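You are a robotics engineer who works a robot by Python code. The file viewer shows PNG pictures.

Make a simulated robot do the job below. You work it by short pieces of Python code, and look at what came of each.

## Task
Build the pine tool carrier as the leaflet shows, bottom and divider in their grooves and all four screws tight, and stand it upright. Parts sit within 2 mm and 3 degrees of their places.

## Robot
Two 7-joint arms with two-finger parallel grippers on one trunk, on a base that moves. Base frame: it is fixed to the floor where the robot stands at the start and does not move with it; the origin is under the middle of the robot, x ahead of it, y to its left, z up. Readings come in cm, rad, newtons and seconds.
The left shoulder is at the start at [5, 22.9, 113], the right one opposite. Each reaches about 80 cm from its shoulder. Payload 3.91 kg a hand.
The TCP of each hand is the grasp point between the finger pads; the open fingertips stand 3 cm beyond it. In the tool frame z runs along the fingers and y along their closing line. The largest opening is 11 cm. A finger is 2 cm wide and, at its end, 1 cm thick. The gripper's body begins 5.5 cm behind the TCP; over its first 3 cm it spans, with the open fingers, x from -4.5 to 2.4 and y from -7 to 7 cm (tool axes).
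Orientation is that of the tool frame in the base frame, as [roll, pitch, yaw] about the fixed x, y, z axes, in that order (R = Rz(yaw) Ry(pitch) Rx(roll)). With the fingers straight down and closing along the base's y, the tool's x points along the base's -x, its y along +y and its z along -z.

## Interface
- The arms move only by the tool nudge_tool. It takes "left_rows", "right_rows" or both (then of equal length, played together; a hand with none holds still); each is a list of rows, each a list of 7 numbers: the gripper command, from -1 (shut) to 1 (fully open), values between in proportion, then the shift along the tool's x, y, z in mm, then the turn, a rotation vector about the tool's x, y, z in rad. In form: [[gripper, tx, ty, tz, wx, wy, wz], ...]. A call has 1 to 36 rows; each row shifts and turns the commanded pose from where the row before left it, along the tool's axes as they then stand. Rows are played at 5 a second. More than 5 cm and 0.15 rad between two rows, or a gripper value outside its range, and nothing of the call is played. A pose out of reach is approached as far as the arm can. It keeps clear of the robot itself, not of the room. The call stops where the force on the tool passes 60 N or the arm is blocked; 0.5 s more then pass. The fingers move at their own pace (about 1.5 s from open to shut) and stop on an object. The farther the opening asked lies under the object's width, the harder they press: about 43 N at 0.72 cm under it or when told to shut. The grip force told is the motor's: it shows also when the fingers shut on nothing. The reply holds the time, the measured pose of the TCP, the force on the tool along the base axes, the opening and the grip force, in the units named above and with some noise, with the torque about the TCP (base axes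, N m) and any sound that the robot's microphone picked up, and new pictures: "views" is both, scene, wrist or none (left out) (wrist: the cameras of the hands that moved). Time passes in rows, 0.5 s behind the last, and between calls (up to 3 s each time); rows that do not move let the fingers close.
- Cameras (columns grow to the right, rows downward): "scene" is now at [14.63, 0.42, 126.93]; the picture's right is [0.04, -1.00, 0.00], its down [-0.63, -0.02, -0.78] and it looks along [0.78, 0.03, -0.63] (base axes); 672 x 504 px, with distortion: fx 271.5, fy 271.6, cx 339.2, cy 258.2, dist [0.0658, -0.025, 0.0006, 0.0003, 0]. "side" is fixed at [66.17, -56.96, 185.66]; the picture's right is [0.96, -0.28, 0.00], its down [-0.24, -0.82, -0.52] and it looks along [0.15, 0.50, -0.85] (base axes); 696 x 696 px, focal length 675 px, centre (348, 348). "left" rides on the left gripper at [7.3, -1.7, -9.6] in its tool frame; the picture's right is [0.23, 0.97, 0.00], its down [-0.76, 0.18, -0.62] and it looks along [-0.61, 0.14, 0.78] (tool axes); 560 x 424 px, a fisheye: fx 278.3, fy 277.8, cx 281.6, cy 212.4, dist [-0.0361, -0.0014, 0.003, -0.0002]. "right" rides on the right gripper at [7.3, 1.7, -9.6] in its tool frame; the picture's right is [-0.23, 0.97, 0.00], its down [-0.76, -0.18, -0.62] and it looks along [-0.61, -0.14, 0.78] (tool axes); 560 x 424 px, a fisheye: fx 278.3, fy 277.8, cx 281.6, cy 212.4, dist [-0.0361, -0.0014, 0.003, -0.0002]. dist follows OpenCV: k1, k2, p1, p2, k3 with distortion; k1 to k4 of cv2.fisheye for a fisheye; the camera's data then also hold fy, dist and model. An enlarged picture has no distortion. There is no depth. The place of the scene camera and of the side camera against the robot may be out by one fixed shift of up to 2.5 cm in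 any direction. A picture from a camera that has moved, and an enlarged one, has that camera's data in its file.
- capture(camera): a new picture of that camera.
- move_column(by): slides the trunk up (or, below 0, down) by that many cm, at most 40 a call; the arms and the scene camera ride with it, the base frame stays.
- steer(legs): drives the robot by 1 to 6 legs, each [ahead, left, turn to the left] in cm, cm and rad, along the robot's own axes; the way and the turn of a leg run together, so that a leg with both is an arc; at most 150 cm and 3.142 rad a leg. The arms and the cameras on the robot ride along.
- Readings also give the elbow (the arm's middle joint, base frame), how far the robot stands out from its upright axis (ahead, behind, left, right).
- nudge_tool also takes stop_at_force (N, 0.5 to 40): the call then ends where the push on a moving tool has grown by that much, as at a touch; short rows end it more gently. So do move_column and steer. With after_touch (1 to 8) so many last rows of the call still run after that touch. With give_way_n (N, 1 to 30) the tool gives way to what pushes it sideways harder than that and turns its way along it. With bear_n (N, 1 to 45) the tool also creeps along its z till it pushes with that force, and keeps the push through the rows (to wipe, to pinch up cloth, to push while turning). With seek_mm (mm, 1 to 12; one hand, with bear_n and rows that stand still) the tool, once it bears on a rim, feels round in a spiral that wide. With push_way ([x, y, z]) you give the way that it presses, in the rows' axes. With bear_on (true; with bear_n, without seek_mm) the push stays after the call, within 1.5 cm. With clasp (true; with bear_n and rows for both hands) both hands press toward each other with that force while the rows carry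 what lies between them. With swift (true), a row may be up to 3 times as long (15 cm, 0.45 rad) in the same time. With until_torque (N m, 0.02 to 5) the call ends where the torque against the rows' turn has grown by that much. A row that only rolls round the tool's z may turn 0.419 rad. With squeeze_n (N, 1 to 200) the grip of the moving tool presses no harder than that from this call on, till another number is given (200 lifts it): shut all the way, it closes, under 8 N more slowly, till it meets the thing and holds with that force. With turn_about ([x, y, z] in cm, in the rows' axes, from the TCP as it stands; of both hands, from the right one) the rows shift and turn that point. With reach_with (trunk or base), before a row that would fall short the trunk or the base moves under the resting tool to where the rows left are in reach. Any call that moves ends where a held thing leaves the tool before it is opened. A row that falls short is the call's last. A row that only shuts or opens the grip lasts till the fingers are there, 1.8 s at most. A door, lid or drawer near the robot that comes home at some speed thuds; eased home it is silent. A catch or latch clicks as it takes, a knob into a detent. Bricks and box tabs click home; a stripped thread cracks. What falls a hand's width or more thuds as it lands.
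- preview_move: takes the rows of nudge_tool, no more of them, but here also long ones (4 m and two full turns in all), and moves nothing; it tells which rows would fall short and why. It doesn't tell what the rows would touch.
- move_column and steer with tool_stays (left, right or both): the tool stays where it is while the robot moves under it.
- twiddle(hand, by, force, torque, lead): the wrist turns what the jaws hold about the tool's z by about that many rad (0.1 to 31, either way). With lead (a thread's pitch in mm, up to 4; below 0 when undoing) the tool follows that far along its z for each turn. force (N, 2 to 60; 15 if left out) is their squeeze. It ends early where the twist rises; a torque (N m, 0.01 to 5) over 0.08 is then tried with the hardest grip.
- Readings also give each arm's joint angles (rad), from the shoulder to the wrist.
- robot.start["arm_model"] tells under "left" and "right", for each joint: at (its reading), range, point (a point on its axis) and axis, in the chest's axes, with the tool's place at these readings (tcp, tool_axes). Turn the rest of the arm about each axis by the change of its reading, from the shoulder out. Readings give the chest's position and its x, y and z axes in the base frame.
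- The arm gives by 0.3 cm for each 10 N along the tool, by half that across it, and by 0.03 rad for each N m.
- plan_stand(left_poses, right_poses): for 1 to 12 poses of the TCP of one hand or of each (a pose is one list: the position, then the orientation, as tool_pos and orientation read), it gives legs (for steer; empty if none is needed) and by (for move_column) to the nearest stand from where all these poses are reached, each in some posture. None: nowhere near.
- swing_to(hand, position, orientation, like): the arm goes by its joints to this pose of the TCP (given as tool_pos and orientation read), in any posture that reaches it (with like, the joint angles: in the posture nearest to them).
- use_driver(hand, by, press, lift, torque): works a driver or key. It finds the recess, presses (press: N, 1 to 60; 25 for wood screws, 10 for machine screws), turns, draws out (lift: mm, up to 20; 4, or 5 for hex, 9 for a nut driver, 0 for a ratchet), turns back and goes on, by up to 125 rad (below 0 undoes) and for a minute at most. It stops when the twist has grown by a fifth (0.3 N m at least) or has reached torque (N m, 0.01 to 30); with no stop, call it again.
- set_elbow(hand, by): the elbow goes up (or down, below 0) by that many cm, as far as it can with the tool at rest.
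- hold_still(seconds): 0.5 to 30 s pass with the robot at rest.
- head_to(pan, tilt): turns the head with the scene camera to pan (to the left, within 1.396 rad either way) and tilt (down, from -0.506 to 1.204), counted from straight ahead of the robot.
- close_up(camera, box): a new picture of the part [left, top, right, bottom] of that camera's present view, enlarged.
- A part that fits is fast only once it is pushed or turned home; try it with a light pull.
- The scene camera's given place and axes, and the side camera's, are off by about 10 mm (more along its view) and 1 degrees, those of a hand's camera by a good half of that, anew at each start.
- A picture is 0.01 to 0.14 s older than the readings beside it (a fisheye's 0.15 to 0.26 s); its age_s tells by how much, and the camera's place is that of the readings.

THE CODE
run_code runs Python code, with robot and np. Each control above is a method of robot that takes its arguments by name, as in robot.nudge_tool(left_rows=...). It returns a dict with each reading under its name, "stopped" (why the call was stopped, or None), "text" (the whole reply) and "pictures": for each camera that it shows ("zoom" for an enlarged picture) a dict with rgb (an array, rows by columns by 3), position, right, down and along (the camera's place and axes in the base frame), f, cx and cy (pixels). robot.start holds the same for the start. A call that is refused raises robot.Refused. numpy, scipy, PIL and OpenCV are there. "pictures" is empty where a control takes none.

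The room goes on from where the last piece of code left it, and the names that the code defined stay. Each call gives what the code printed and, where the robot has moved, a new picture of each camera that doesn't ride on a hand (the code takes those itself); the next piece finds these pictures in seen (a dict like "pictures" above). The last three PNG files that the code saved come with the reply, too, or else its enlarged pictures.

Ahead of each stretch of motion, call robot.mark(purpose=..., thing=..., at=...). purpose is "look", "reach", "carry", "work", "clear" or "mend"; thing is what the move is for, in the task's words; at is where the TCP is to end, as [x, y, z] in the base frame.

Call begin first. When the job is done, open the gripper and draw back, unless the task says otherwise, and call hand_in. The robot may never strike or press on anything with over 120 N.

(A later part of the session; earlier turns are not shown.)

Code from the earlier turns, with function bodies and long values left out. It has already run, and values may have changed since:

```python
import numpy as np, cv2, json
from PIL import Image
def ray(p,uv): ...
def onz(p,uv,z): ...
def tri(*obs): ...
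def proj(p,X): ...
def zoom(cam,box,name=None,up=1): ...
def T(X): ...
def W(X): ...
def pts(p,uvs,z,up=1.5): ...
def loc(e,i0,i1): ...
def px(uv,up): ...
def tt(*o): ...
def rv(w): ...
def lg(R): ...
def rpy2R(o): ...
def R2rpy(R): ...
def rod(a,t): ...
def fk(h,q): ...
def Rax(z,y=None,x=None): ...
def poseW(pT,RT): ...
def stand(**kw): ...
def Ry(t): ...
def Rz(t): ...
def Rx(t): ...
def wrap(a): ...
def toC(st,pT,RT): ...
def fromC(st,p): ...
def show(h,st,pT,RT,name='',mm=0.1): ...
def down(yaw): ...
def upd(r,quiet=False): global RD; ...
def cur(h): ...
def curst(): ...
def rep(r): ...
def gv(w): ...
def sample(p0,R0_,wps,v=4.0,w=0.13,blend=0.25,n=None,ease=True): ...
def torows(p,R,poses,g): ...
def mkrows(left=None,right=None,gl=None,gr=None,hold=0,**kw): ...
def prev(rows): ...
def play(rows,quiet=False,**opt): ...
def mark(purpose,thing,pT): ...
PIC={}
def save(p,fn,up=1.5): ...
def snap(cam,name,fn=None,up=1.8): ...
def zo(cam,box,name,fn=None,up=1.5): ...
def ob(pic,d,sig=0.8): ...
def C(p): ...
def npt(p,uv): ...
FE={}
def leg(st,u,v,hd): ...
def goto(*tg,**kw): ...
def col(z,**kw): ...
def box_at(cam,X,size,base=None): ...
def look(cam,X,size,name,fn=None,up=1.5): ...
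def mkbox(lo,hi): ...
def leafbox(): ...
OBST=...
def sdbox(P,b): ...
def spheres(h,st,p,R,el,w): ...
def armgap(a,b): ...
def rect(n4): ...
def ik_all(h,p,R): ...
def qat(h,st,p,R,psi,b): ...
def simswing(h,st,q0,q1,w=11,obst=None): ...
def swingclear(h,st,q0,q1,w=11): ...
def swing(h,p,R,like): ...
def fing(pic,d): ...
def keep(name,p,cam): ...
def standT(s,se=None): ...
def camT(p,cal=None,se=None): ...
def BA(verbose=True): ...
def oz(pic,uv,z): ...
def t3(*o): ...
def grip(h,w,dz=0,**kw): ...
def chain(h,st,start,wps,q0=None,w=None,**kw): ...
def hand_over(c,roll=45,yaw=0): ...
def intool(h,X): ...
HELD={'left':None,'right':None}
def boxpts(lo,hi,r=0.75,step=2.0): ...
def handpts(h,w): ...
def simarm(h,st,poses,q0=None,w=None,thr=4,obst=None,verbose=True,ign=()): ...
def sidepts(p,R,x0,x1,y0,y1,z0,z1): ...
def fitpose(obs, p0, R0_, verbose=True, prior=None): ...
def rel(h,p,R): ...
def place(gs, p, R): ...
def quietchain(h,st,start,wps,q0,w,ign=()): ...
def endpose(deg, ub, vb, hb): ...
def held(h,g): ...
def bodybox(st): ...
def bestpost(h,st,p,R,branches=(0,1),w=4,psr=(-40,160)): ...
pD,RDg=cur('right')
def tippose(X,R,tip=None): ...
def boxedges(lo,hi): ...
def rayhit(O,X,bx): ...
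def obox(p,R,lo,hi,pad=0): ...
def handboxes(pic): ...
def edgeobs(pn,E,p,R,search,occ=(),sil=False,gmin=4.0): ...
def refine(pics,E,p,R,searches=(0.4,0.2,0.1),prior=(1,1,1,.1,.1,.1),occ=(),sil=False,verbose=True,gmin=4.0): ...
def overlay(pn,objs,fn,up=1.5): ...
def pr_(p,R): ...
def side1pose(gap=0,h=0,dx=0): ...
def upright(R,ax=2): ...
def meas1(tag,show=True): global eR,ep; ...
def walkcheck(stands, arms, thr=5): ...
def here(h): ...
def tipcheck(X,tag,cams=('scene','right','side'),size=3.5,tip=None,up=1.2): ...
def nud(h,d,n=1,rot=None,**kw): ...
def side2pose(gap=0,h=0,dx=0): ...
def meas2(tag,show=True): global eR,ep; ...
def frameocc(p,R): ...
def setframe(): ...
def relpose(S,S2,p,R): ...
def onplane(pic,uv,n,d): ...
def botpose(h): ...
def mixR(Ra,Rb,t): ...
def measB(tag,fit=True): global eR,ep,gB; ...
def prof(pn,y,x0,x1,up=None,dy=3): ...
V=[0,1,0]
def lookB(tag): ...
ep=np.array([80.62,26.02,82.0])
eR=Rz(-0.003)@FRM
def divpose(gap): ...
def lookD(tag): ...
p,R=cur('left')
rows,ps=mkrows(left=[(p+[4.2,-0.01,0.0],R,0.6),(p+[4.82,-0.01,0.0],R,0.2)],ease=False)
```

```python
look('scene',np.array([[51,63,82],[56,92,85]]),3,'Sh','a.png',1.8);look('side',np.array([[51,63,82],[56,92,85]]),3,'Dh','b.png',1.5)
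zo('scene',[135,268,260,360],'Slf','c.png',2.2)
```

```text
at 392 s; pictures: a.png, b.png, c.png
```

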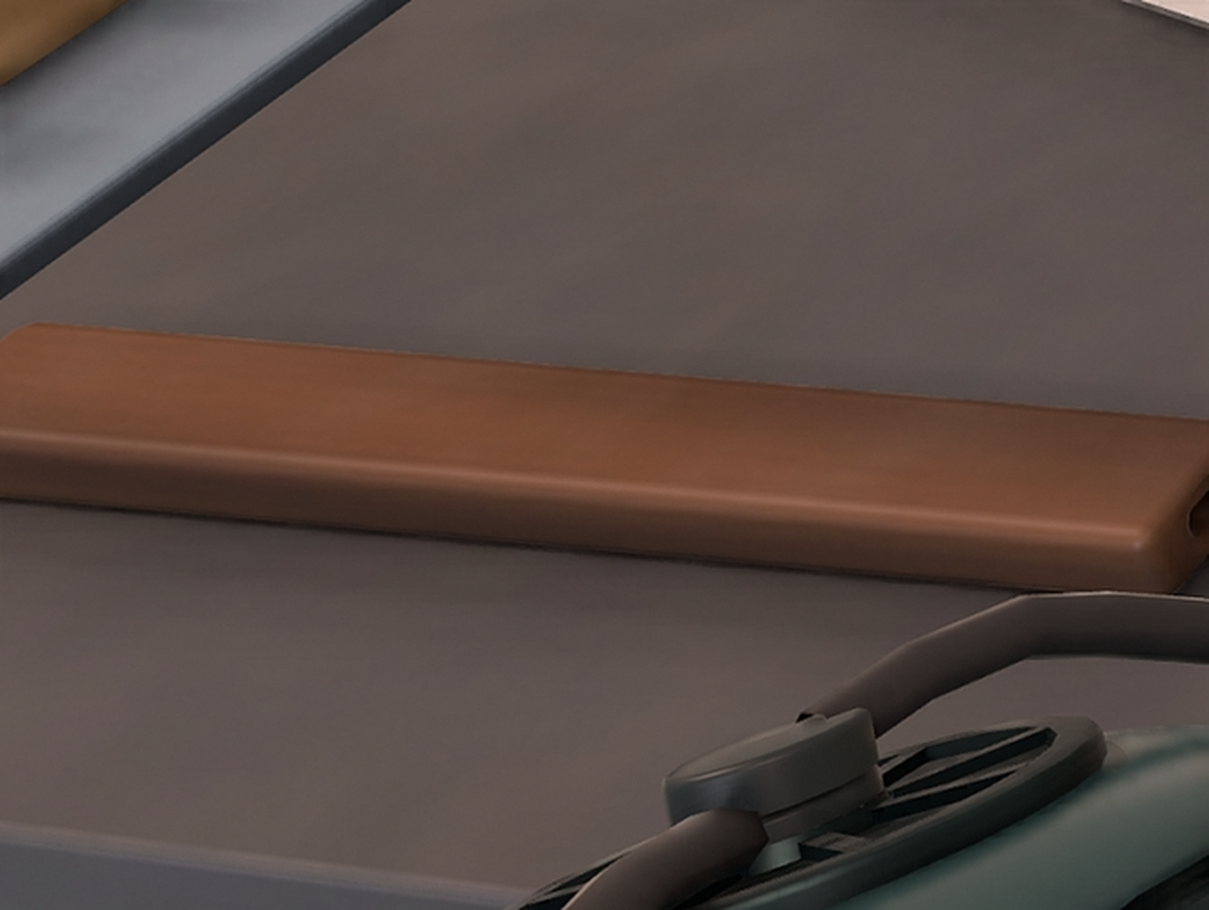

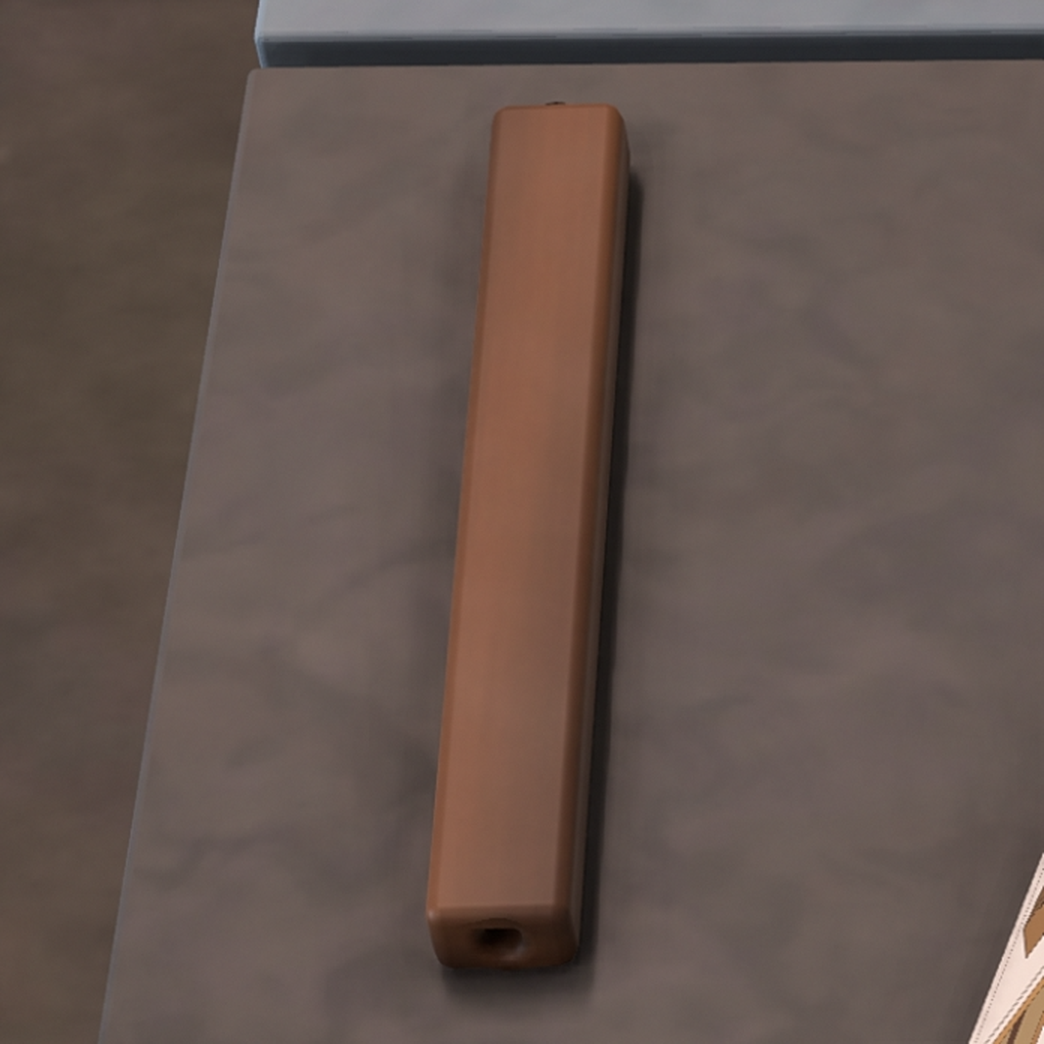

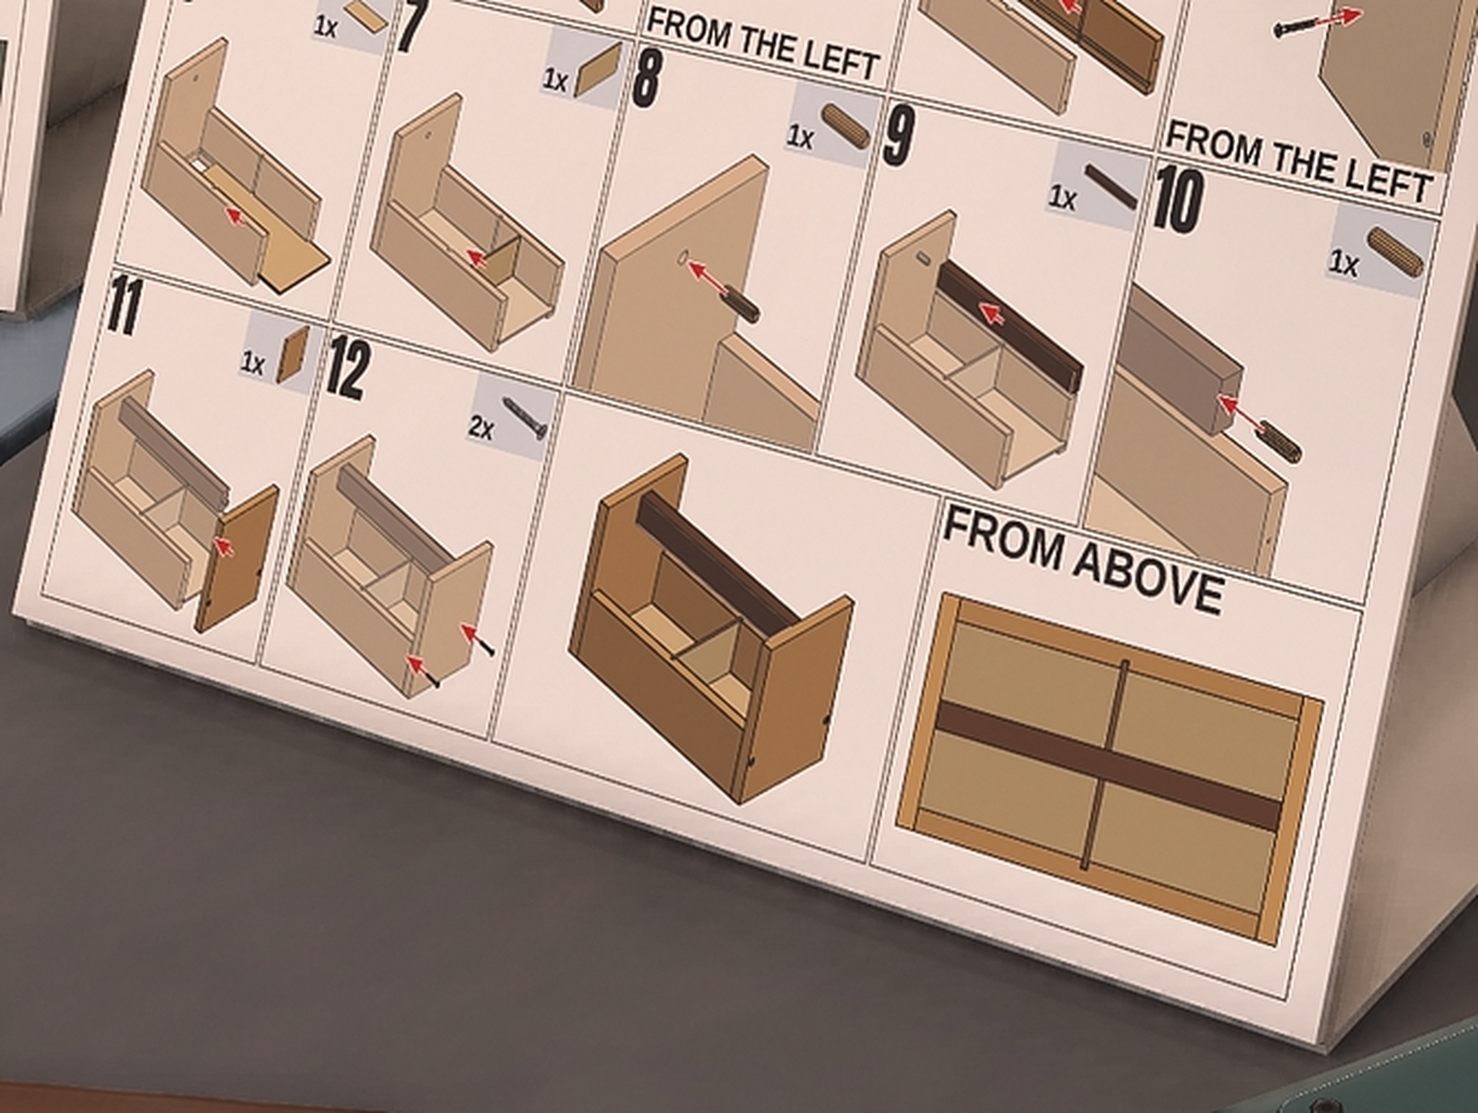

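```python
n0=oz('Dh',(510,968),82.05);print('near bottom',n0,'near top',onplane('Dh',(499,906),V,n0[1]-0.1),'hole',onplane('Dh',(496,937),V,n0[1]-0.1))
for uv in((426,912),(572,910),(493,112),(622,110)): print(oz('Dh',uv,83.85))
print(oz('Dh',(556,104),83.95))
EH=boxedges([-1.6,-13.5,-1.0],[1.6,13.5,1.0]);hp=np.array([53.3,77.5,83.0]);hR=Rz(0.03)
hp,hR=refine(['Sh','Dh'],EH,hp,hR,searches=(0.5,0.3,0.15),prior=(1,1,.05,.002,.002,.1),sil=True);pr_(hp,hR)
overlay('Dh',[(EH,hp,hR)],'b.png',1.2)
```

```text
near bottom [54.   64.3  82.05] near top [54.08 64.2  84.04] hole [53.86 64.2  83.1 ]
[52.46 64.21 83.85]
[55.63 64.26 83.85]
[51.48 90.54 83.85]
[54.57 90.61 83.85]
[52.99 90.71 83.95]
edge fit n {'Sh': 53, 'Dh': 118} med|e| mm 0.28 shift [ 0.3   0.45 -0.45] rot [-0.32 -3.67  0.08]
[53.6  77.95 82.55] [[0.9975, -0.0311, -0.0641], [0.0315, 0.9995, 0.0055], [0.0639, -0.0075, 0.9979]]
at 392 s; pictures: b.png
```

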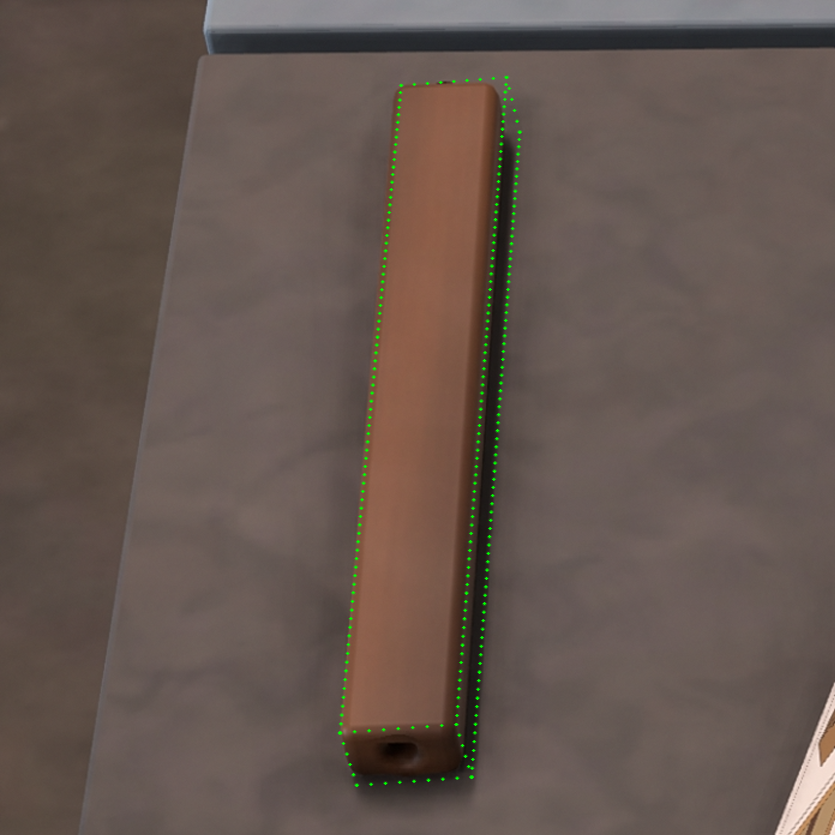

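```python
hp=np.array([53.52,77.55,83.08]);hR=Rz(0.039);OBST['handle']=obox(hp,hR,[-1.6,-13.5,-1.08],[1.6,13.5,1.08])
OBST['dvd']=obox(ep,eR,[-6.5,1.6,14.8],[6.5,7.5,15.2]);HELD['left']=None
al=np.radians(25);zH=hR@np.array([0,np.sin(al),-np.cos(al)]);RH=Rax(zH,x=hR@np.array([0,-np.cos(al),-np.sin(al)]))
cH=hp+hR@np.array([0,-7.5,0]);pH=cH-zH*2.6;print(pH,pH[2]-3*np.cos(al)-np.sin(al))
gH=(RH.T@(hp-pH),RH.T@hR)
DH=ep+eR@np.array([0,14.95,1.5]);print('hole',DH)
def hanpose(h): return DH+np.array([0,0,13.5+h]),Rz(-0.003)@Rx(-np.pi/2)
st=curst();SA=(23,10,15,st[3])
pP,RP=place(gH,*hanpose(0));print(pP,RP)
for b in(0,1): print(b,bestpost('left',SA,pH,RH,branches=(b,)),bestpost('left',SA,pP,RP,branches=(b,)))
HRd=HELD['right'];pr,Rr=cur('right')
o,e,q=chain('right',SA,relpose(st,SA,pr,Rr),[(pD+[0,0,10],RDg),(pD,RDg)],ign=[('block','held'),('table','held')])
HELD['right']=None;OBST['yel']=mkbox([61.1,-10.7,89],[65.5,-6.4,104.7])
d1=np.array([79.7,-21.1,88.25]);d2=np.array([88.7,-21.0,88.25])
o,e,q=chain('right',SA,e,[(pD+[0,0,9.5],RDg),(d1+[0,0,16],down(90)),(d1,down(90))],q0=q,w=3,ign=[('yel','finger'),('yel','body'),('rack','finger')])
o,e,q=chain('right',SA,e,[(d1+[0,0,8],down(90)),(np.array([76,0,100.]),down(110)),(np.array([65,18,98.]),down(135)),(DH+[0,0,8],down(135)),(DH+[0,0,4],down(135))],q0=q,w=1,ign=[('rack','finger')])
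o,e,q=chain('right',SA,e,[(DH+[0,0,10],down(135)),(np.array([66,14,99.]),down(125)),(np.array([82,-5,99.]),down(100)),(d2+[0,0,6],down(90)),(d2,down(90))],q0=q,w=2,ign=[('rack','finger')])
o,e,q=chain('right',SA,e,[(d2+[0,0,8],down(90)),(np.array([75,5,118.]),down(120)),(DH+[0,0,35],down(135)),(DH+[0,0,30.5],down(135))],q0=q,w=1,ign=[('rack','finger')])
HELD['right']=HRd
```

```text
[53.86 68.96 85.44] 82.29485862344465
hole [65.67 26.06 83.5 ]
[ 65.68  28.42 105.6 ] [[-0.   -1.   -0.  ]
 [-0.42  0.   -0.91]
 [ 0.91 -0.   -0.42]]
0 (0.72, 90, 0, array([ 1.15,  1.18, -1.6 ,  1.57,  0.96, -1.29,  1.93]), 24.9) (0.7, 60, 0, array([ 0.97,  0.66, -0.89,  1.57,  2.11, -1.31,  1.99]), 19.3)
1 (0.68, 90, 1, array([ 1.15,  1.18, -1.6 ,  1.57, -2.19,  1.29, -1.21]), 24.9) (0.94, 90, 1, array([ 1.42,  0.78, -1.58,  1.57, -0.55,  1.05, -1.44]), 22.0)
right n 21 end q [ 1.17  1.26 -1.19  2.26 -1.67  1.64 -0.35] el [ 51. -36. 117.] psi 79 min margin 0.14 maxstep 0.10 {('red', 'finger'): (3.2, 20), ('red', 'body'): (3.8, 20)}
right n 15 end q [ 1.02  1.14 -1.23  1.42 -1.77  1.38 -1.05] el [ 53. -34. 113.] psi 77 min margin 0.14 maxstep 0.14 {('red', 'finger'): (3.8, 0), ('table', 'finger'): (3.3, 14)}
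right n 19 end q [ 1.15  0.07 -1.45  1.31 -2.    1.54 -0.87] el [ 61.  -4. 108.] psi 86 min margin 0.24 maxstep 0.13 {('side1', 'cam'): (2.4, 10), ('side1', 'body'): (-0.5, 13), ('yel', 'forearm'): (-1.1, 18), ('side1', 'wrist'): (2.3, 15), ('yel', 'upper'): (-1.6, 18), ('side1', 'forearm'): (2.6, 15), ('dvd', 'body'): (-0.3, 17), ('red', 'upper'): (2.5, 18), ('end1', 'finger'): (1.0, 18), ('side2', 'body'): (2.5, 17), ('side2', 'wrist'): (3.3, 18), ('table', 'finger'): (2.5, 18), ('red', 'forearm'): (3.4, 18), ('dvd', 'wrist'): (3.5, 18)}
right n 20 end q [ 1.14  0.82 -1.17  0.83 -1.84  1.43 -1.33] el [ 59. -26. 112.] psi 68 min margin 0.23 maxstep 0.12 {('table', 'finger'): (3.3, 19), ('red', 'forearm'): (3.7, 0), ('red', 'upper'): (2.8, 0), ('end1', 'finger'): (1.8, 0), ('side1', 'wrist'): (2.2, 3), ('side1', 'forearm'): (2.5, 2), ('side2', 'body'): (2.5, 0), ('side2', 'wrist'): (3.3, 0), ('dvd', 'body'): (-0.3, 0), ('dvd', 'wrist'): (3.9, 0), ('yel', 'forearm'): (-0.9, 0), ('yel', 'upper'): (-1.4, 0), ('side1', 'body'): (-0.7, 4), ('side1', 'cam'): (2.1, 8)}
right n 21 end q [ 1.74  0.07 -1.39  1.34 -1.45  1.8  -0.8 ] el [ 63.  -3. 126.] psi 105 min margin 0.05 maxstep 0.12 {}
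at 392 s; pictures: none, as the robot has not moved
```

```python
OBST.pop('yel',None)
print('bench foot',oz('c0',(822,522),0),'vacuum',oz('c0',(720,420),0))
def sethandle(deg,off=7.5):
    global zH,RH,pH,gH
    al=np.radians(deg);zH=hR@np.array([0,np.sin(al),-np.cos(al)]);RH=Rax(zH,x=hR@np.array([0,-np.cos(al),-np.sin(al)]))
    d=(82.3+3*np.cos(al)+np.sin(al)-hp[2])/np.cos(al);pH=hp+hR@np.array([0,-off,0])-zH*d;gH=(RH.T@(hp-pH),RH.T@hR)
sethandle(28);pP,RP=place(gH,*hanpose(0))
res=[]
for hd in(-40,-30,-20,-10):
  for u in(21,23.5,26):
    for v in(-20,-15,-10,-5):
        S=(u,v,hd,st[3]);hip=u+13*np.cos(np.radians(hd))+20*abs(np.sin(np.radians(hd)))
        b=[bestpost('left',S,p_,R_,branches=(0,),psr=(50,140)) for p_,R_ in((d1,down(90)),(d2,down(90)),(DH+[0,0,4],down(180)),(DH+[0,0,33],down(180)),(pH,RH),(pP,RP))]
        if all(b): res.append((min(x[0] for x in b),u,v,hd,round(hip),[x[0] for x in b],[x[1] for x in b]))
for r_ in sorted(res,reverse=True)[:8]: print(r_)
```

```text
bench foot [ 16.01 -93.44   0.  ] vacuum [  62.   -106.67    0.  ]
(-0.53, 26, -10, -40, 49, [0.72, 0.71, 0.01, -0.53, 0.06, -0.12], [100, 100, 50, 50, 50, 50])
(-0.54, 23.5, -10, -40, 46, [0.71, 0.72, 0.04, -0.54, 0.08, -0.11], [100, 100, 50, 50, 50, 50])
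(-0.55, 21, -10, -40, 44, [0.71, 0.72, 0.08, -0.55, 0.11, -0.1], [100, 100, 50, 50, 50, 50])
(-0.56, 26, -5, -40, 49, [0.75, 0.75, 0.04, -0.56, 0.04, -0.11], [100, 100, 50, 50, 50, 50])
(-0.56, 23.5, -5, -40, 46, [0.76, 0.74, 0.08, -0.56, 0.05, -0.1], [100, 100, 50, 50, 50, 50])
(-0.57, 21, -5, -40, 44, [0.76, 0.59, 0.12, -0.57, 0.06, -0.09], [100, 100, 50, 50, 50, 50])
(-0.58, 26, -10, -30, 47, [0.72, 0.72, 0.16, -0.58, 0.12, -0.05], [100, 100, 50, 50, 50, 50])
(-0.59, 23.5, -10, -30, 45, [0.72, 0.69, 0.22, -0.59, 0.15, -0.03], [100, 100, 50, 50, 50, 50])
at 392 s; pictures: none, as the robot has not moved
```

```python
OBST['yel']=mkbox([61.1,-10.7,89],[65.5,-6.4,104.7]);HELD['right']=None
def scan(h,S,p,R,b,w,psis,names=None):
    Q,m,el=ik_all(h,*toC(S,p,R));out=[]
    for psi in psis:
        i=psi+180;P,rad,kind=spheres(h,S,p,R,fromC(S,el[i]),w);k=(kind==4)|(kind==5)
        out.append((psi,round(float(m[i,b]),2),round(float(min((sdbox(P[k],bx)-rad[k]).min() for n,bx in OBST.items())),1)))
    return out
for S in[(23,10,15),(22.5,16,20),(24,18,20),(22,20,30),(25,20,12)]:
    S=S+(st[3],);print(S)
    for nm,p_,R_ in(('drv',pD,RDg),('d1',d1,down(90)),('end',DH+[0,0,4],down(170)),('d2',d2,down(90)),('top',DH+[0,0,33],down(150))):
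        r_=ik_all('right',*toC(S,p_,R_))
        print('  ',nm,None if r_ is None else scan('right',S,p_,R_,1,2,(90,100,110,120,130,140)))
    print('   L',bestpost('left',S,pH,RH,branches=(0,1))[:3],bestpost('left',S,pP,RP,branches=(0,1))[:3])
HELD['right']=HRd
```

```text
(23, 10, 15, np.float64(120.49))
   drv [(90, 0.25, 8.6), (100, 0.25, 8.6), (110, -0.04, 8.6), (120, -0.22, 8.6), (130, -0.35, 8.6), (140, -0.46, 8.6)]
   d1 [(90, 0.78, 11.0), (100, 0.48, 11.2), (110, 0.18, 11.4), (120, -0.06, 11.4), (130, -0.25, 11.4), (140, -0.41, 11.3)]
   end [(90, 0.48, -0.7), (100, 0.47, 1.9), (110, 0.46, 2.5), (120, 0.43, 2.5), (130, 0.38, 2.6), (140, 0.32, 2.8)]
   d2 [(90, 0.73, 11.1), (100, 0.64, 11.5), (110, 0.42, 11.8), (120, 0.2, 12.0), (130, 0.01, 12.1), (140, -0.18, 12.1)]
   top [(90, 0.0, 12.5), (100, 0.11, 14.5), (110, 0.22, 16.6), (120, 0.32, 18.5), (130, 0.42, 19.5), (140, 0.44, 20.2)]
   L (0.69, 90, 0) (0.93, 90, 1)
(22.5, 16, 20, np.float64(120.49))
   drv [(90, -1.78, 8.6), (100, -1.97, 8.6), (110, -0.33, 8.6), (120, -0.31, 8.6), (130, -0.28, 8.6), (140, -0.25, 8.6)]
   d1 [(90, 0.73, 10.0), (100, 0.21, 10.2), (110, -0.12, 10.4), (120, -0.34, 10.5), (130, -0.51, 10.5), (140, -0.51, 10.5)]
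   end [(90, 0.52, -0.4), (100, 0.64, 2.0), (110, 0.7, 1.9), (120, 0.53, 1.9), (130, 0.38, 1.9), (140, 0.24, 2.2)]
   d2 [(90, 0.75, 9.0), (100, 0.57, 9.6), (110, 0.32, 10.0), (120, 0.1, 10.3), (130, -0.11, 10.5), (140, -0.3, 10.6)]
   top [(90, 0.03, 12.7), (100, 0.15, 15.0), (110, 0.27, 17.2), (120, 0.39, 18.8), (130, 0.51, 19.6), (140, 0.54, 20.1)]
   L (0.66, 100, 0) (0.92, 90, 1)
(24, 18, 20, np.float64(120.49))
   drv [(90, -1.44, 8.6), (100, -1.74, 8.6), (110, -1.91, 8.6), (120, -0.16, 8.6), (130, -0.15, 8.6), (140, -0.13, 8.6)]
   d1 [(90, 0.69, 9.8), (100, 0.07, 10.1), (110, -0.26, 10.3), (120, -0.45, 10.4), (130, -0.55, 10.5), (140, -0.43, 10.5)]
   end [(90, 0.51, -0.5), (100, 0.64, 1.7), (110, 0.68, 1.5), (120, 0.51, 1.5), (130, 0.36, 1.5), (140, 0.22, 1.8)]
   d2 [(90, 0.77, 9.1), (100, 0.53, 9.7), (110, 0.27, 10.2), (120, 0.03, 10.6), (130, -0.17, 10.9), (140, -0.36, 11.1)]
   top [(90, 0.02, 12.5), (100, 0.15, 14.8), (110, 0.28, 17.0), (120, 0.4, 18.5), (130, 0.52, 19.1), (140, 0.53, 19.5)]
   L (0.62, 100, 0) (0.92, 90, 1)
(22, 20, 30, np.float64(120.49))
   drv [(90, -1.06, 8.6), (100, -1.32, 8.6), (110, -1.55, 8.6), (120, -1.74, 8.6), (130, -1.9, 8.6), (140, -0.11, 8.6)]
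   d1 [(90, -0.7, 8.9), (100, -1.82, 9.4), (110, -0.06, 9.7), (120, -0.12, 9.9), (130, -0.11, 10.0), (140, -0.08, 10.0)]
   end [(90, 0.58, 1.5), (100, 0.62, 1.4), (110, 0.56, 1.2), (120, 0.36, 1.2), (130, 0.18, 1.3), (140, 0.03, 1.7)]
   d2 [(90, 0.77, 7.7), (100, 0.46, 8.5), (110, 0.13, 9.1), (120, -0.13, 9.6), (130, -0.34, 10.0), (140, -0.52, 10.2)]
   top [(90, 0.12, 14.5), (100, 0.26, 16.7), (110, 0.39, 18.8), (120, 0.52, 19.6), (130, 0.35, 19.9), (140, 0.18, 19.9)]
   L (0.58, 110, 0) (0.57, 100, 1)
(25, 20, 12, np.float64(120.49))
   drv [(90, -0.53, 8.6), (100, -0.54, 8.6), (110, -0.48, 8.6), (120, -0.43, 8.6), (130, -0.39, 8.6), (140, -0.34, 8.6)]
   d1 [(90, 0.79, 9.2), (100, 0.39, 9.6), (110, 0.08, 9.8), (120, -0.16, 10.0), (130, -0.35, 10.0), (140, -0.51, 10.0)]
   end [(90, 0.49, -1.2), (100, 0.61, 2.2), (110, 0.71, 2.0), (120, 0.56, 1.9), (130, 0.41, 2.0), (140, 0.28, 2.1)]
   d2 [(90, 0.62, 7.0), (100, 0.62, 7.5), (110, 0.41, 8.0), (120, 0.2, 8.4), (130, 0.0, 8.7), (140, -0.19, 8.9)]
   top [(90, -0.01, 12.2), (100, 0.12, 14.5), (110, 0.24, 16.9), (120, 0.37, 19.0), (130, 0.48, 19.9), (140, 0.59, 20.6)]
   L (0.58, 100, 0) (0.71, 100, 1)
at 392 s; pictures: none, as the robot has not moved
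```

```python
st=curst();SA=(24,9.5,15,126.0);pl,Rl=cur('left')
preH=(pH-zH*16,RH)
pc,Rc_=toC(SA,*preH);pre0=(fromC(st,pc),Rz(np.radians(st[2]))@Rc_);print(pre0[0])
wl=[(pl+[-7,0,0],Rl,2.5),(np.array([52,36,98.]),mixR(Rl,pre0[1],0.35)),pre0]
o,e,q=chain('left',st,(pl,Rl),wl,w=3,ign=[('dvd','finger')])
walkcheck([st,SA[:3]+(st[3],)],{'left':(st,*pre0,o[-1][1],5.5),'right':here('right')})
o,e,q=chain('left',SA,preH,[(pH,RH)],q0=q,w=5.5,ign=[('handle','finger')])
HP=boxpts([-1.6,-13.5,-1.08],[1.6,13.5,1.08],r=1.05,step=2);HL=HP.copy();HL[:,:3]=gH[0]+HP[:,:3]@gH[1].T;HELD['left']=HL
pP,RP=place(gH,*hanpose(0))
o,e,q=chain('left',SA,e,[(pH+[0,-1,6],RH),(np.array([54,48,108.]),mixR(RH,RP,0.55)),(pP+[-3,3,5],RP),(pP+[0,0,3],RP),(pP,RP)],q0=q,w=3.2,ign=[('handle','finger'),('handle','held'),('handle','body')])
HELD['left']=None
```

```text
[39.25 51.85 94.04]
left n 26 end q [ 0.39  0.02  0.34  1.92 -0.56 -1.95  0.71] el [14. 35. 93.] psi -14 min margin 0.05 maxstep 0.18 {('self', 'forearm'): (1.5, 25)}
walk {'hip umax': (42.3, 11), ('right', 'yel'): (3.4, 'finger', 9)}
left n 7 end q [ 0.3   0.11  0.46  1.48 -0.41 -1.48  0.84] el [32. 40. 97.] psi -14 min margin 0.08 maxstep 0.11 {('self', 'forearm'): (0.9, 2), ('table', 'finger'): (0.5, 6)}
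left n 19 end q [ 1.95 -0.45  2.59  1.57 -1.55 -1.77  0.41] el [ 52.  28. 135.] psi -140 min margin -0.05 maxstep 1.24 {('table', 'finger'): (1.3, 0), ('table', 'held'): (0.8, 0), ('self', 'forearm'): (2.2, 0), ('end1', 'held'): (0.0, 18), ('side2', 'body'): (0.5, 18), ('side2', 'finger'): (4.0, 18)}
at 392 s; pictures: none, as the robot has not moved
```

```python
wl=[(pl+[-9,0,1],Rl,2.5)]
o,e,q0=chain('left',st,(pl,Rl),wl,w=2,ign=[('dvd','finger')])
for b in(0,1):
    q1=qat('left',st,*pre0,88,b);print(b,q1,swingclear('left',st,q0,q1,w=2))
    o,e,q=chain('left',SA,preH,[(pH,RH)],q0=q1,w=5.5,ign=[('handle','finger')])
    HELD['left']=HL
    o,e,q=chain('left',SA,e,[(pH+[0,-1,6],RH),(np.array([54,48,108.]),mixR(RH,RP,0.55)),(pP+[-3,3,5],RP),(pP+[0,0,3],RP),(pP,RP)],q0=q,w=3.2,ign=[('handle','finger'),('handle','held'),('handle','body')])
    HELD['left']=None
```

```text
left n 6 end q [ 0.85  0.54 -1.21  1.43 -0.69 -0.88  0.17] el [ 23.  48. 103.] psi 72 min margin 0.72 maxstep 0.15 {}
0 [ 1.35  1.22 -1.63  1.92  0.98 -1.6   2.11] (np.float64(7.793016620984789), np.float64(94.03579680367307), np.float64(38.172821787989))
left n 7 end q [ 1.1   1.11 -1.71  1.48  0.86 -1.17  2.04] el [ 29.  62. 119.] psi 96 min margin 0.43 maxstep 0.10 {('table', 'finger'): (0.5, 6)}
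left n 19 end q [ 1.12  0.77 -1.28  1.57  2.29 -1.12  1.79] el [ 39.  58. 116.] psi 78 min margin 0.50 maxstep 0.15 {('table', 'finger'): (1.3, 0), ('table', 'held'): (0.8, 0), ('end1', 'held'): (0.0, 18), ('side2', 'body'): (0.5, 18), ('side2', 'finger'): (4.0, 18)}
1 [ 1.35  1.22 -1.63  1.92 -2.16  1.6  -1.03] (np.float64(5.538787536891), np.float64(90.68279271505047), np.float64(54.945668893536805))
left n 7 end q [ 1.1   1.11 -1.71  1.48 -2.28  1.17 -1.1 ] el [ 29.  62. 119.] psi 96 min margin 0.43 maxstep 0.10 {('table', 'finger'): (0.5, 6)}
left n 19 end q [ 1.12  0.77 -1.28  1.57 -0.85  1.12 -1.35] el [ 39.  58. 116.] psi 78 min margin 0.50 maxstep 0.15 {('table', 'finger'): (1.3, 0), ('table', 'held'): (0.8, 0), ('end1', 'held'): (0.0, 18), ('side2', 'body'): (0.5, 18), ('side2', 'finger'): (4.0, 18)}
at 392 s; pictures: none, as the robot has not moved
```

```python
mark('clear','divider',wl[0][0])
rows,ps=mkrows(left=wl,gl=5.5)
rows['left_rows']=[[gv(2.0),0,0,0,0,0,0]]+rows['left_rows']
play(rows,quiet=True)
q1=qat('left',curst(),*pre0,88,0)
mark('reach','handle',preH[0])
swing('left',*pre0,q1)
col(126)
goto(SA[:3])
upd(robot.head_to(pan=-0.3,tilt=0.7),quiet=True)
```

```text
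t 396.6 stopped: None | stand [ -5.6  12.1  -3.2 120.4]
 L p[39.28 51.76 94.21] z[0.133, 0.453, -0.881] x[-0.243, -0.847, -0.472] w5.43 g0.0 F[-0.34  0.11 -0.7 ] M[-0.02 -0.01  0.  ]
    q[ 1.27  1.21 -1.53  1.92  0.96 -1.62  2.09] el[ 14.  62. 117.]
 R p[ 30.25 -18.16 112.14] z[0.061, 0.998, -0.004] x[0.998, -0.061, -0.004] w4.17 g42.6 F[-0.04 -0.22 -3.8 ] M[-0.09  0.   -0.01]
    q[ 0.91  1.49 -1.13  1.78 -0.04  1.28 -0.21] el[ -0. -42. 119.]
t 400.2 stopped: None | stand [ 23.6   9.5  15.4 126. ]
 L p[53.49 61.41 99.63] z[-0.02, 0.475, -0.88] x[0.038, -0.879, -0.475] w5.43 g0.1 F[-0.25  0.14 -0.3 ] M[-0.02  0.02  0.04]
    q[ 1.31  1.21 -1.57  1.92  0.97 -1.61  2.1 ] el[ 27.  64. 123.]
 R p[ 67.24  -7.76 117.7 ] z[-0.258, 0.966, -0.004] x[0.966, 0.258, -0.005] w4.17 g42.6 F[ 0.05  0.54 -2.5 ] M[-0.03 -0.05  0.02]
    q[ 0.92  1.49 -1.14  1.78 -0.04  1.28 -0.21] el[ 46. -40. 124.]
at 402 s; pictures: scene, side
```

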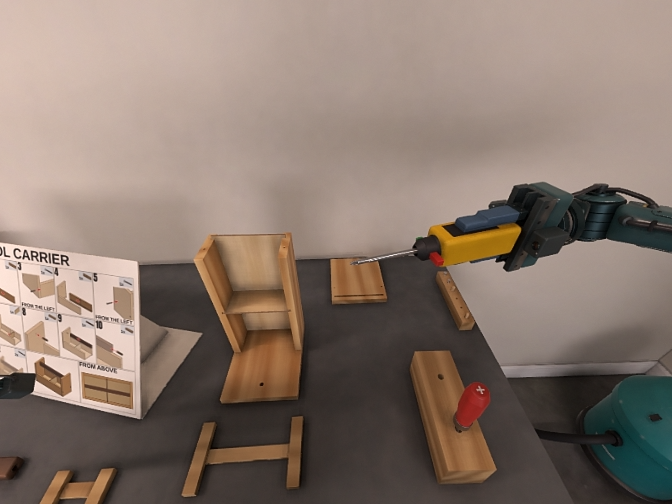

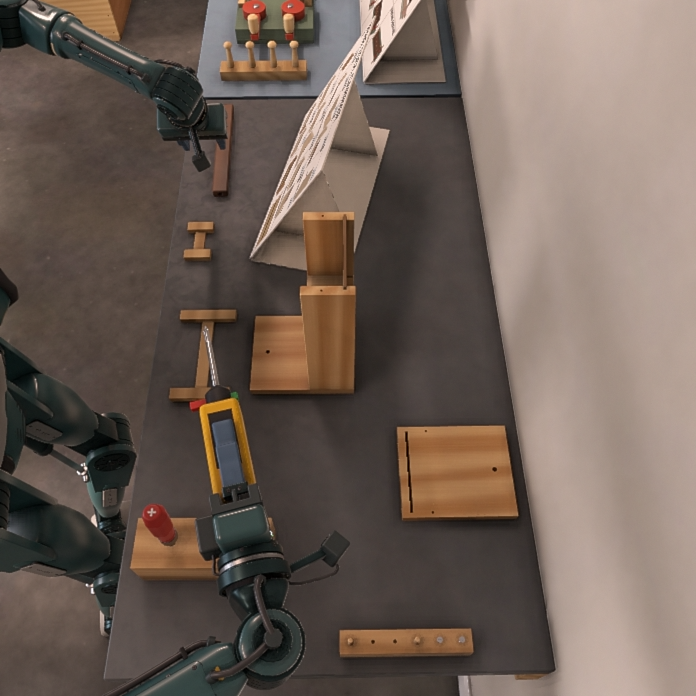

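```python
look('scene',np.array([[78,-21,85],[96,-21,86]]),2,'Sr','a.png',1.6);look('side',np.array([[78,-21,85],[96,-21,86]]),2,'Dr','b.png',1.6)
look('scene',DH,5,'Se');look('side',DH,6,'De');look('scene',FE['k_yel'],5,'Sk')
ims=[Image.fromarray(PIC[n]['rgb']) for n in('Se','De','Sk')]
M=Image.new('RGB',(sum(i.width for i in ims),696));x=0
for i in ims: M.paste(i,(x,0));x+=i.width
M.save('c.png')
for n,X in(('Se',DH),('De',DH),('Sk',FE['k_yel'])): print(n,proj(C(n),X),PIC[n]['rgb'].shape)
```

```text
Se [[335.32 251.83]] (506, 672, 3)
De [[348.56 345.61]] (696, 696, 3)
Sk [[334.37 257.1 ]] (506, 672, 3)
at 402 s; pictures: a.png, b.png
```

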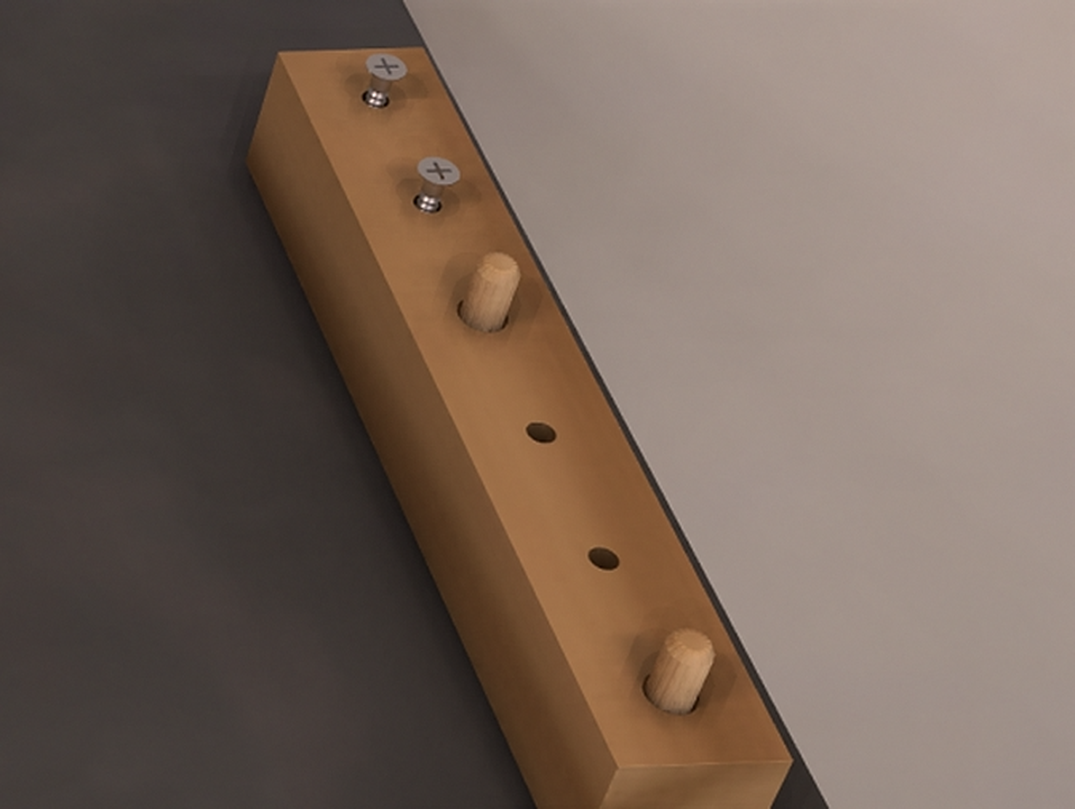

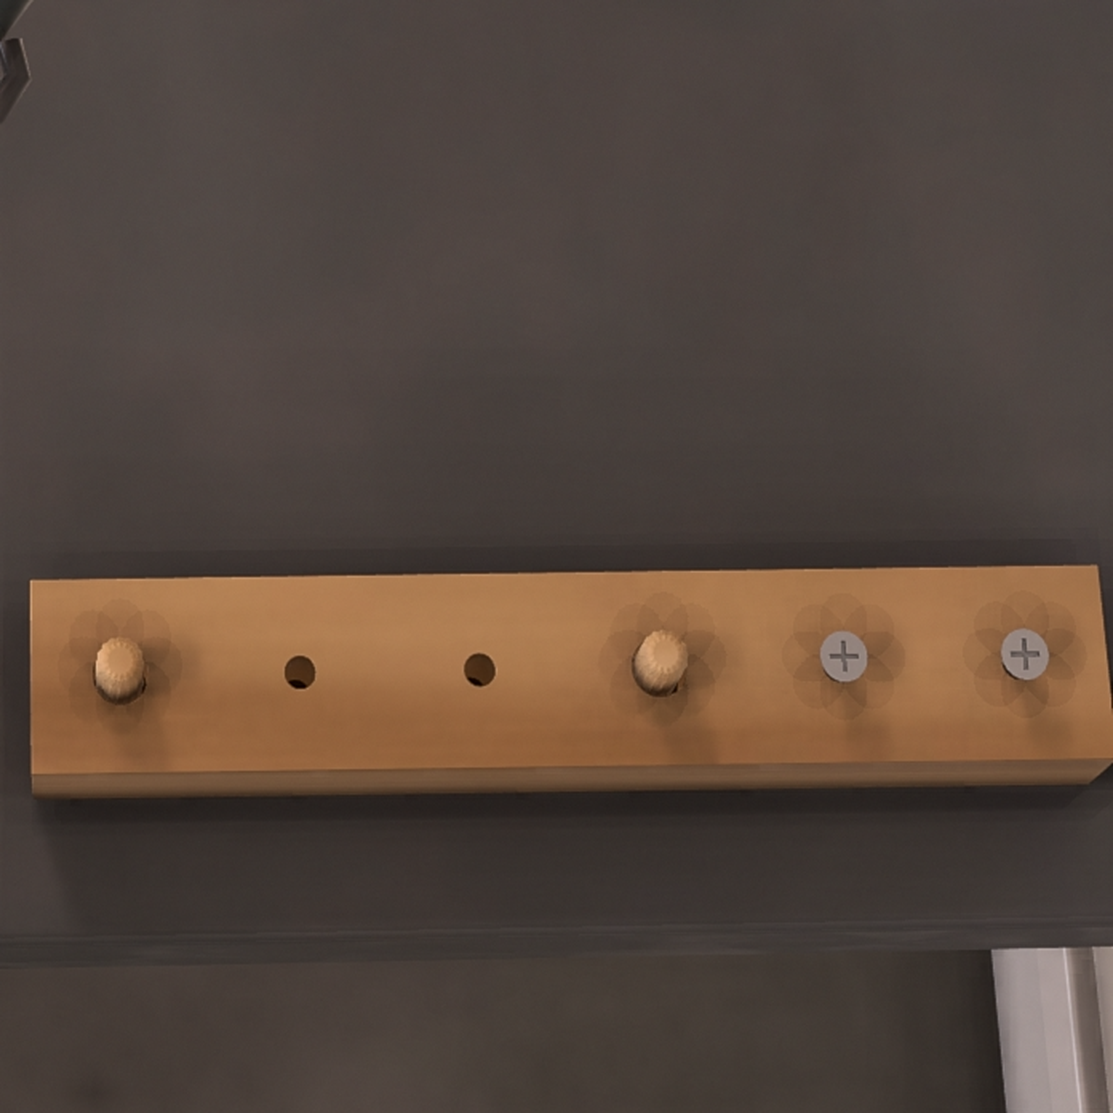

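```python
print('d1',t3(('Sr',(690,644)),('Dr',(119,658))),'d2',t3(('Sr',(498,265)),('Dr',(662,650))),'holes',t3(('Sr',(603,559)),('Dr',(300,672))),t3(('Sr',(541,433)),('Dr',(480,670))))
print('d1 hole',oz('Sr',(671,692),85.0),'d2 hole',oz('Sr',(483,313),85.0))
save(PIC['Se'],'a.png',1.0);save(PIC['De'],'b.png',1.0);save(PIC['Sk'],'c.png',1.0)
```

```text
d1 (array([ 79.75, -20.96,  86.46]), [0.01, 0.01]) d2 (array([ 88.71, -20.9 ,  86.49]), [0.02, 0.02]) holes (array([ 82.78, -21.  ,  85.1 ]), [0.01, 0.01]) (array([ 85.78, -20.99,  85.1 ]), [0.0, 0.0])
d1 hole [ 79.9  -21.11  85.  ] d2 hole [ 88.92 -21.06  85.  ]
at 402 s; pictures: a.png, b.png, c.png
```

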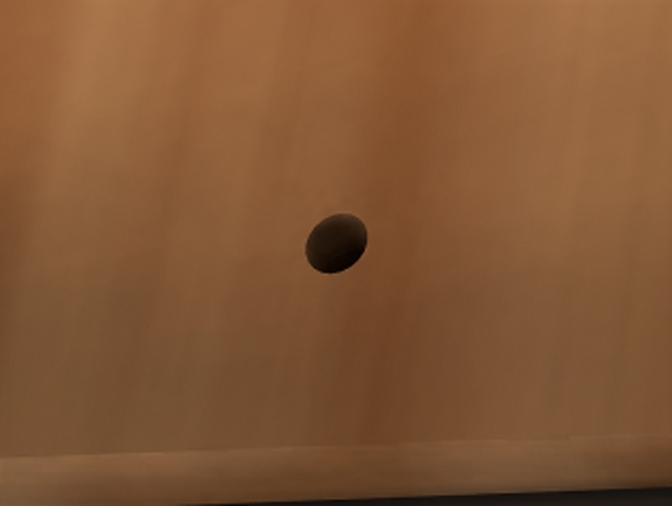

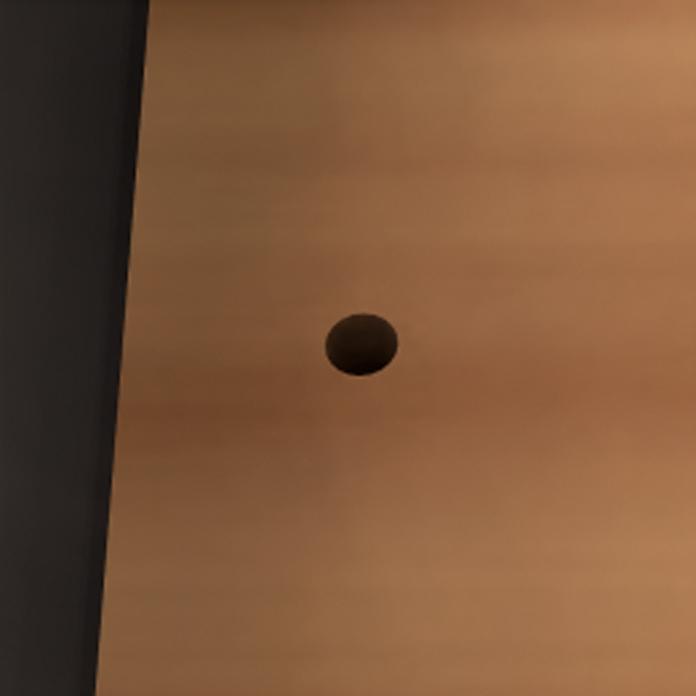

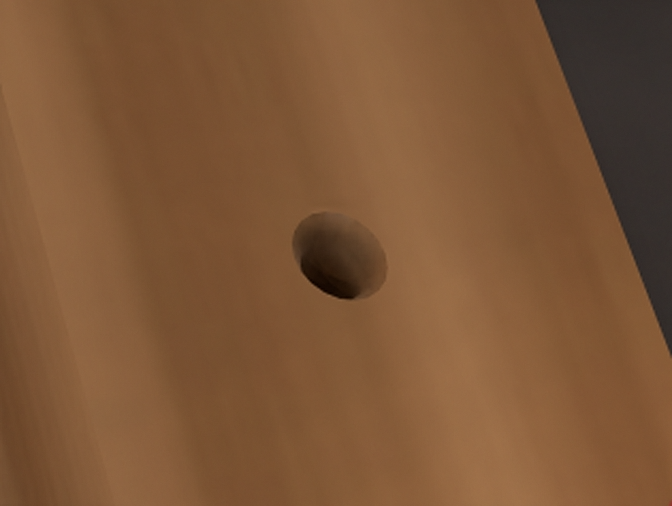

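```python
DH,r_=t3(('Se',(336.5,243)),('De',(361.5,344.5)));print(DH,r_)
KH=oz('Sk',(340,255),88.99);print(KH)
OBST.pop('yel',None)
tp,tR=tippose(KH+[0,0,1.0],RDg,np.array([0.0,0.06,17.24]))
rows,ps=mkrows(right=[(tp+[0.5,0,4],tR),(tp,tR,2)],hold=1)
a=simarm('right',curst(),ps['right']);prev(rows)
mark('carry','electric driver',pD);play(rows)
```

```text
[65.8  26.08 83.48] [0.01, 0.01]
[63.3  -8.57 88.99]
right n 21 end q [ 1.21  1.27 -1.17  2.29 -1.61  1.68 -0.32] el [ 52. -36. 123.] psi 78 min margin 0.22 maxstep 0.11 {('block', 'held'): (1.0, 20)}
preview: every row is in reach
t 406.0 stopped: None | stand [ 23.6   9.5  15.4 126. ]
 L p[53.5  61.4  99.66] z[-0.018, 0.475, -0.88] x[0.038, -0.879, -0.475] w5.43 g0.0 F[-0.95  0.04 -0.5 ] M[ 0.02 -0.01  0.01]
    q[ 1.31  1.21 -1.57  1.92  0.97 -1.61  2.1 ] el[ 27.  64. 123.]
 R p[ 63.22  -8.85 107.1 ] z[0.001, 0.004, -1.0] x[-0.008, 1.0, 0.004] w4.17 g42.3 F[-0.41 -0.01 -3.4 ] M[-0.   -0.02  0.02]
    q[ 1.17  1.26 -1.11  2.29 -1.62  1.7  -0.33] el[ 52. -36. 122.]
  > right joints allow a turn about the tool's z of: [3.316, -2.618]
at 406 s; pictures: scene, side
```

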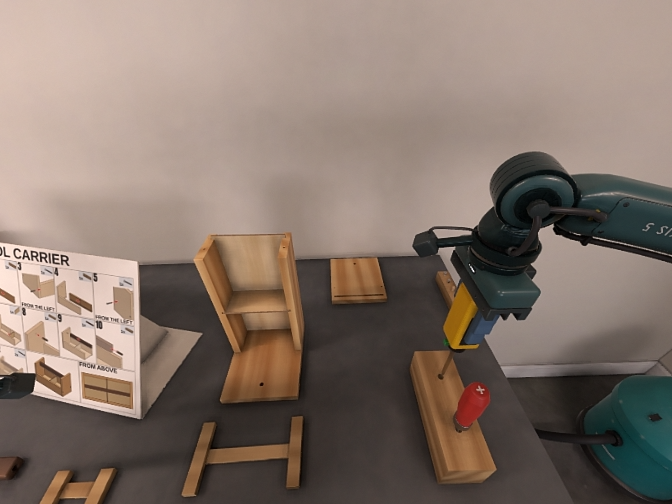

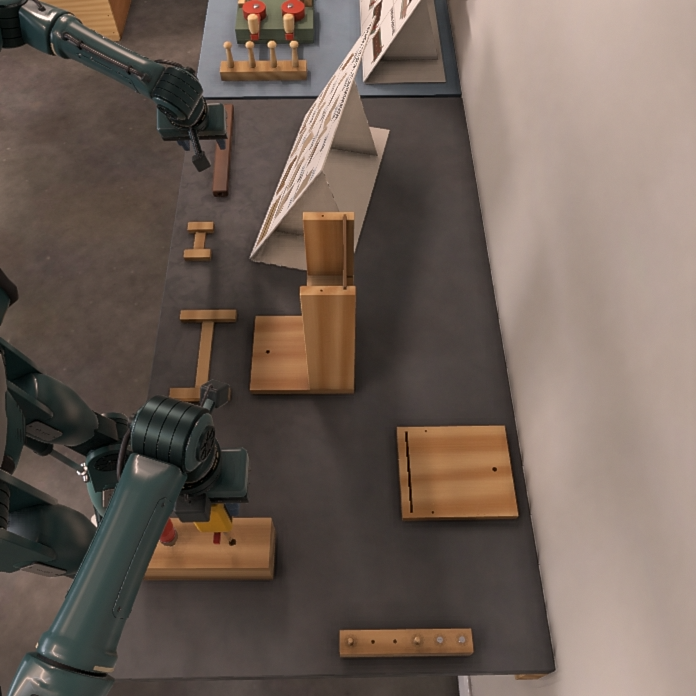

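```python
TIP=np.array([0.0,0.06,17.24]);tipcheck(KH,'u',cams=('scene','right'))
```

```text
scene tip,target [[420.0, 289.0], [379.0, 333.0]]
right tip,target [[341.0, 366.0], [338.0, 321.0]]
at 406 s; pictures: a.png, b.png
```

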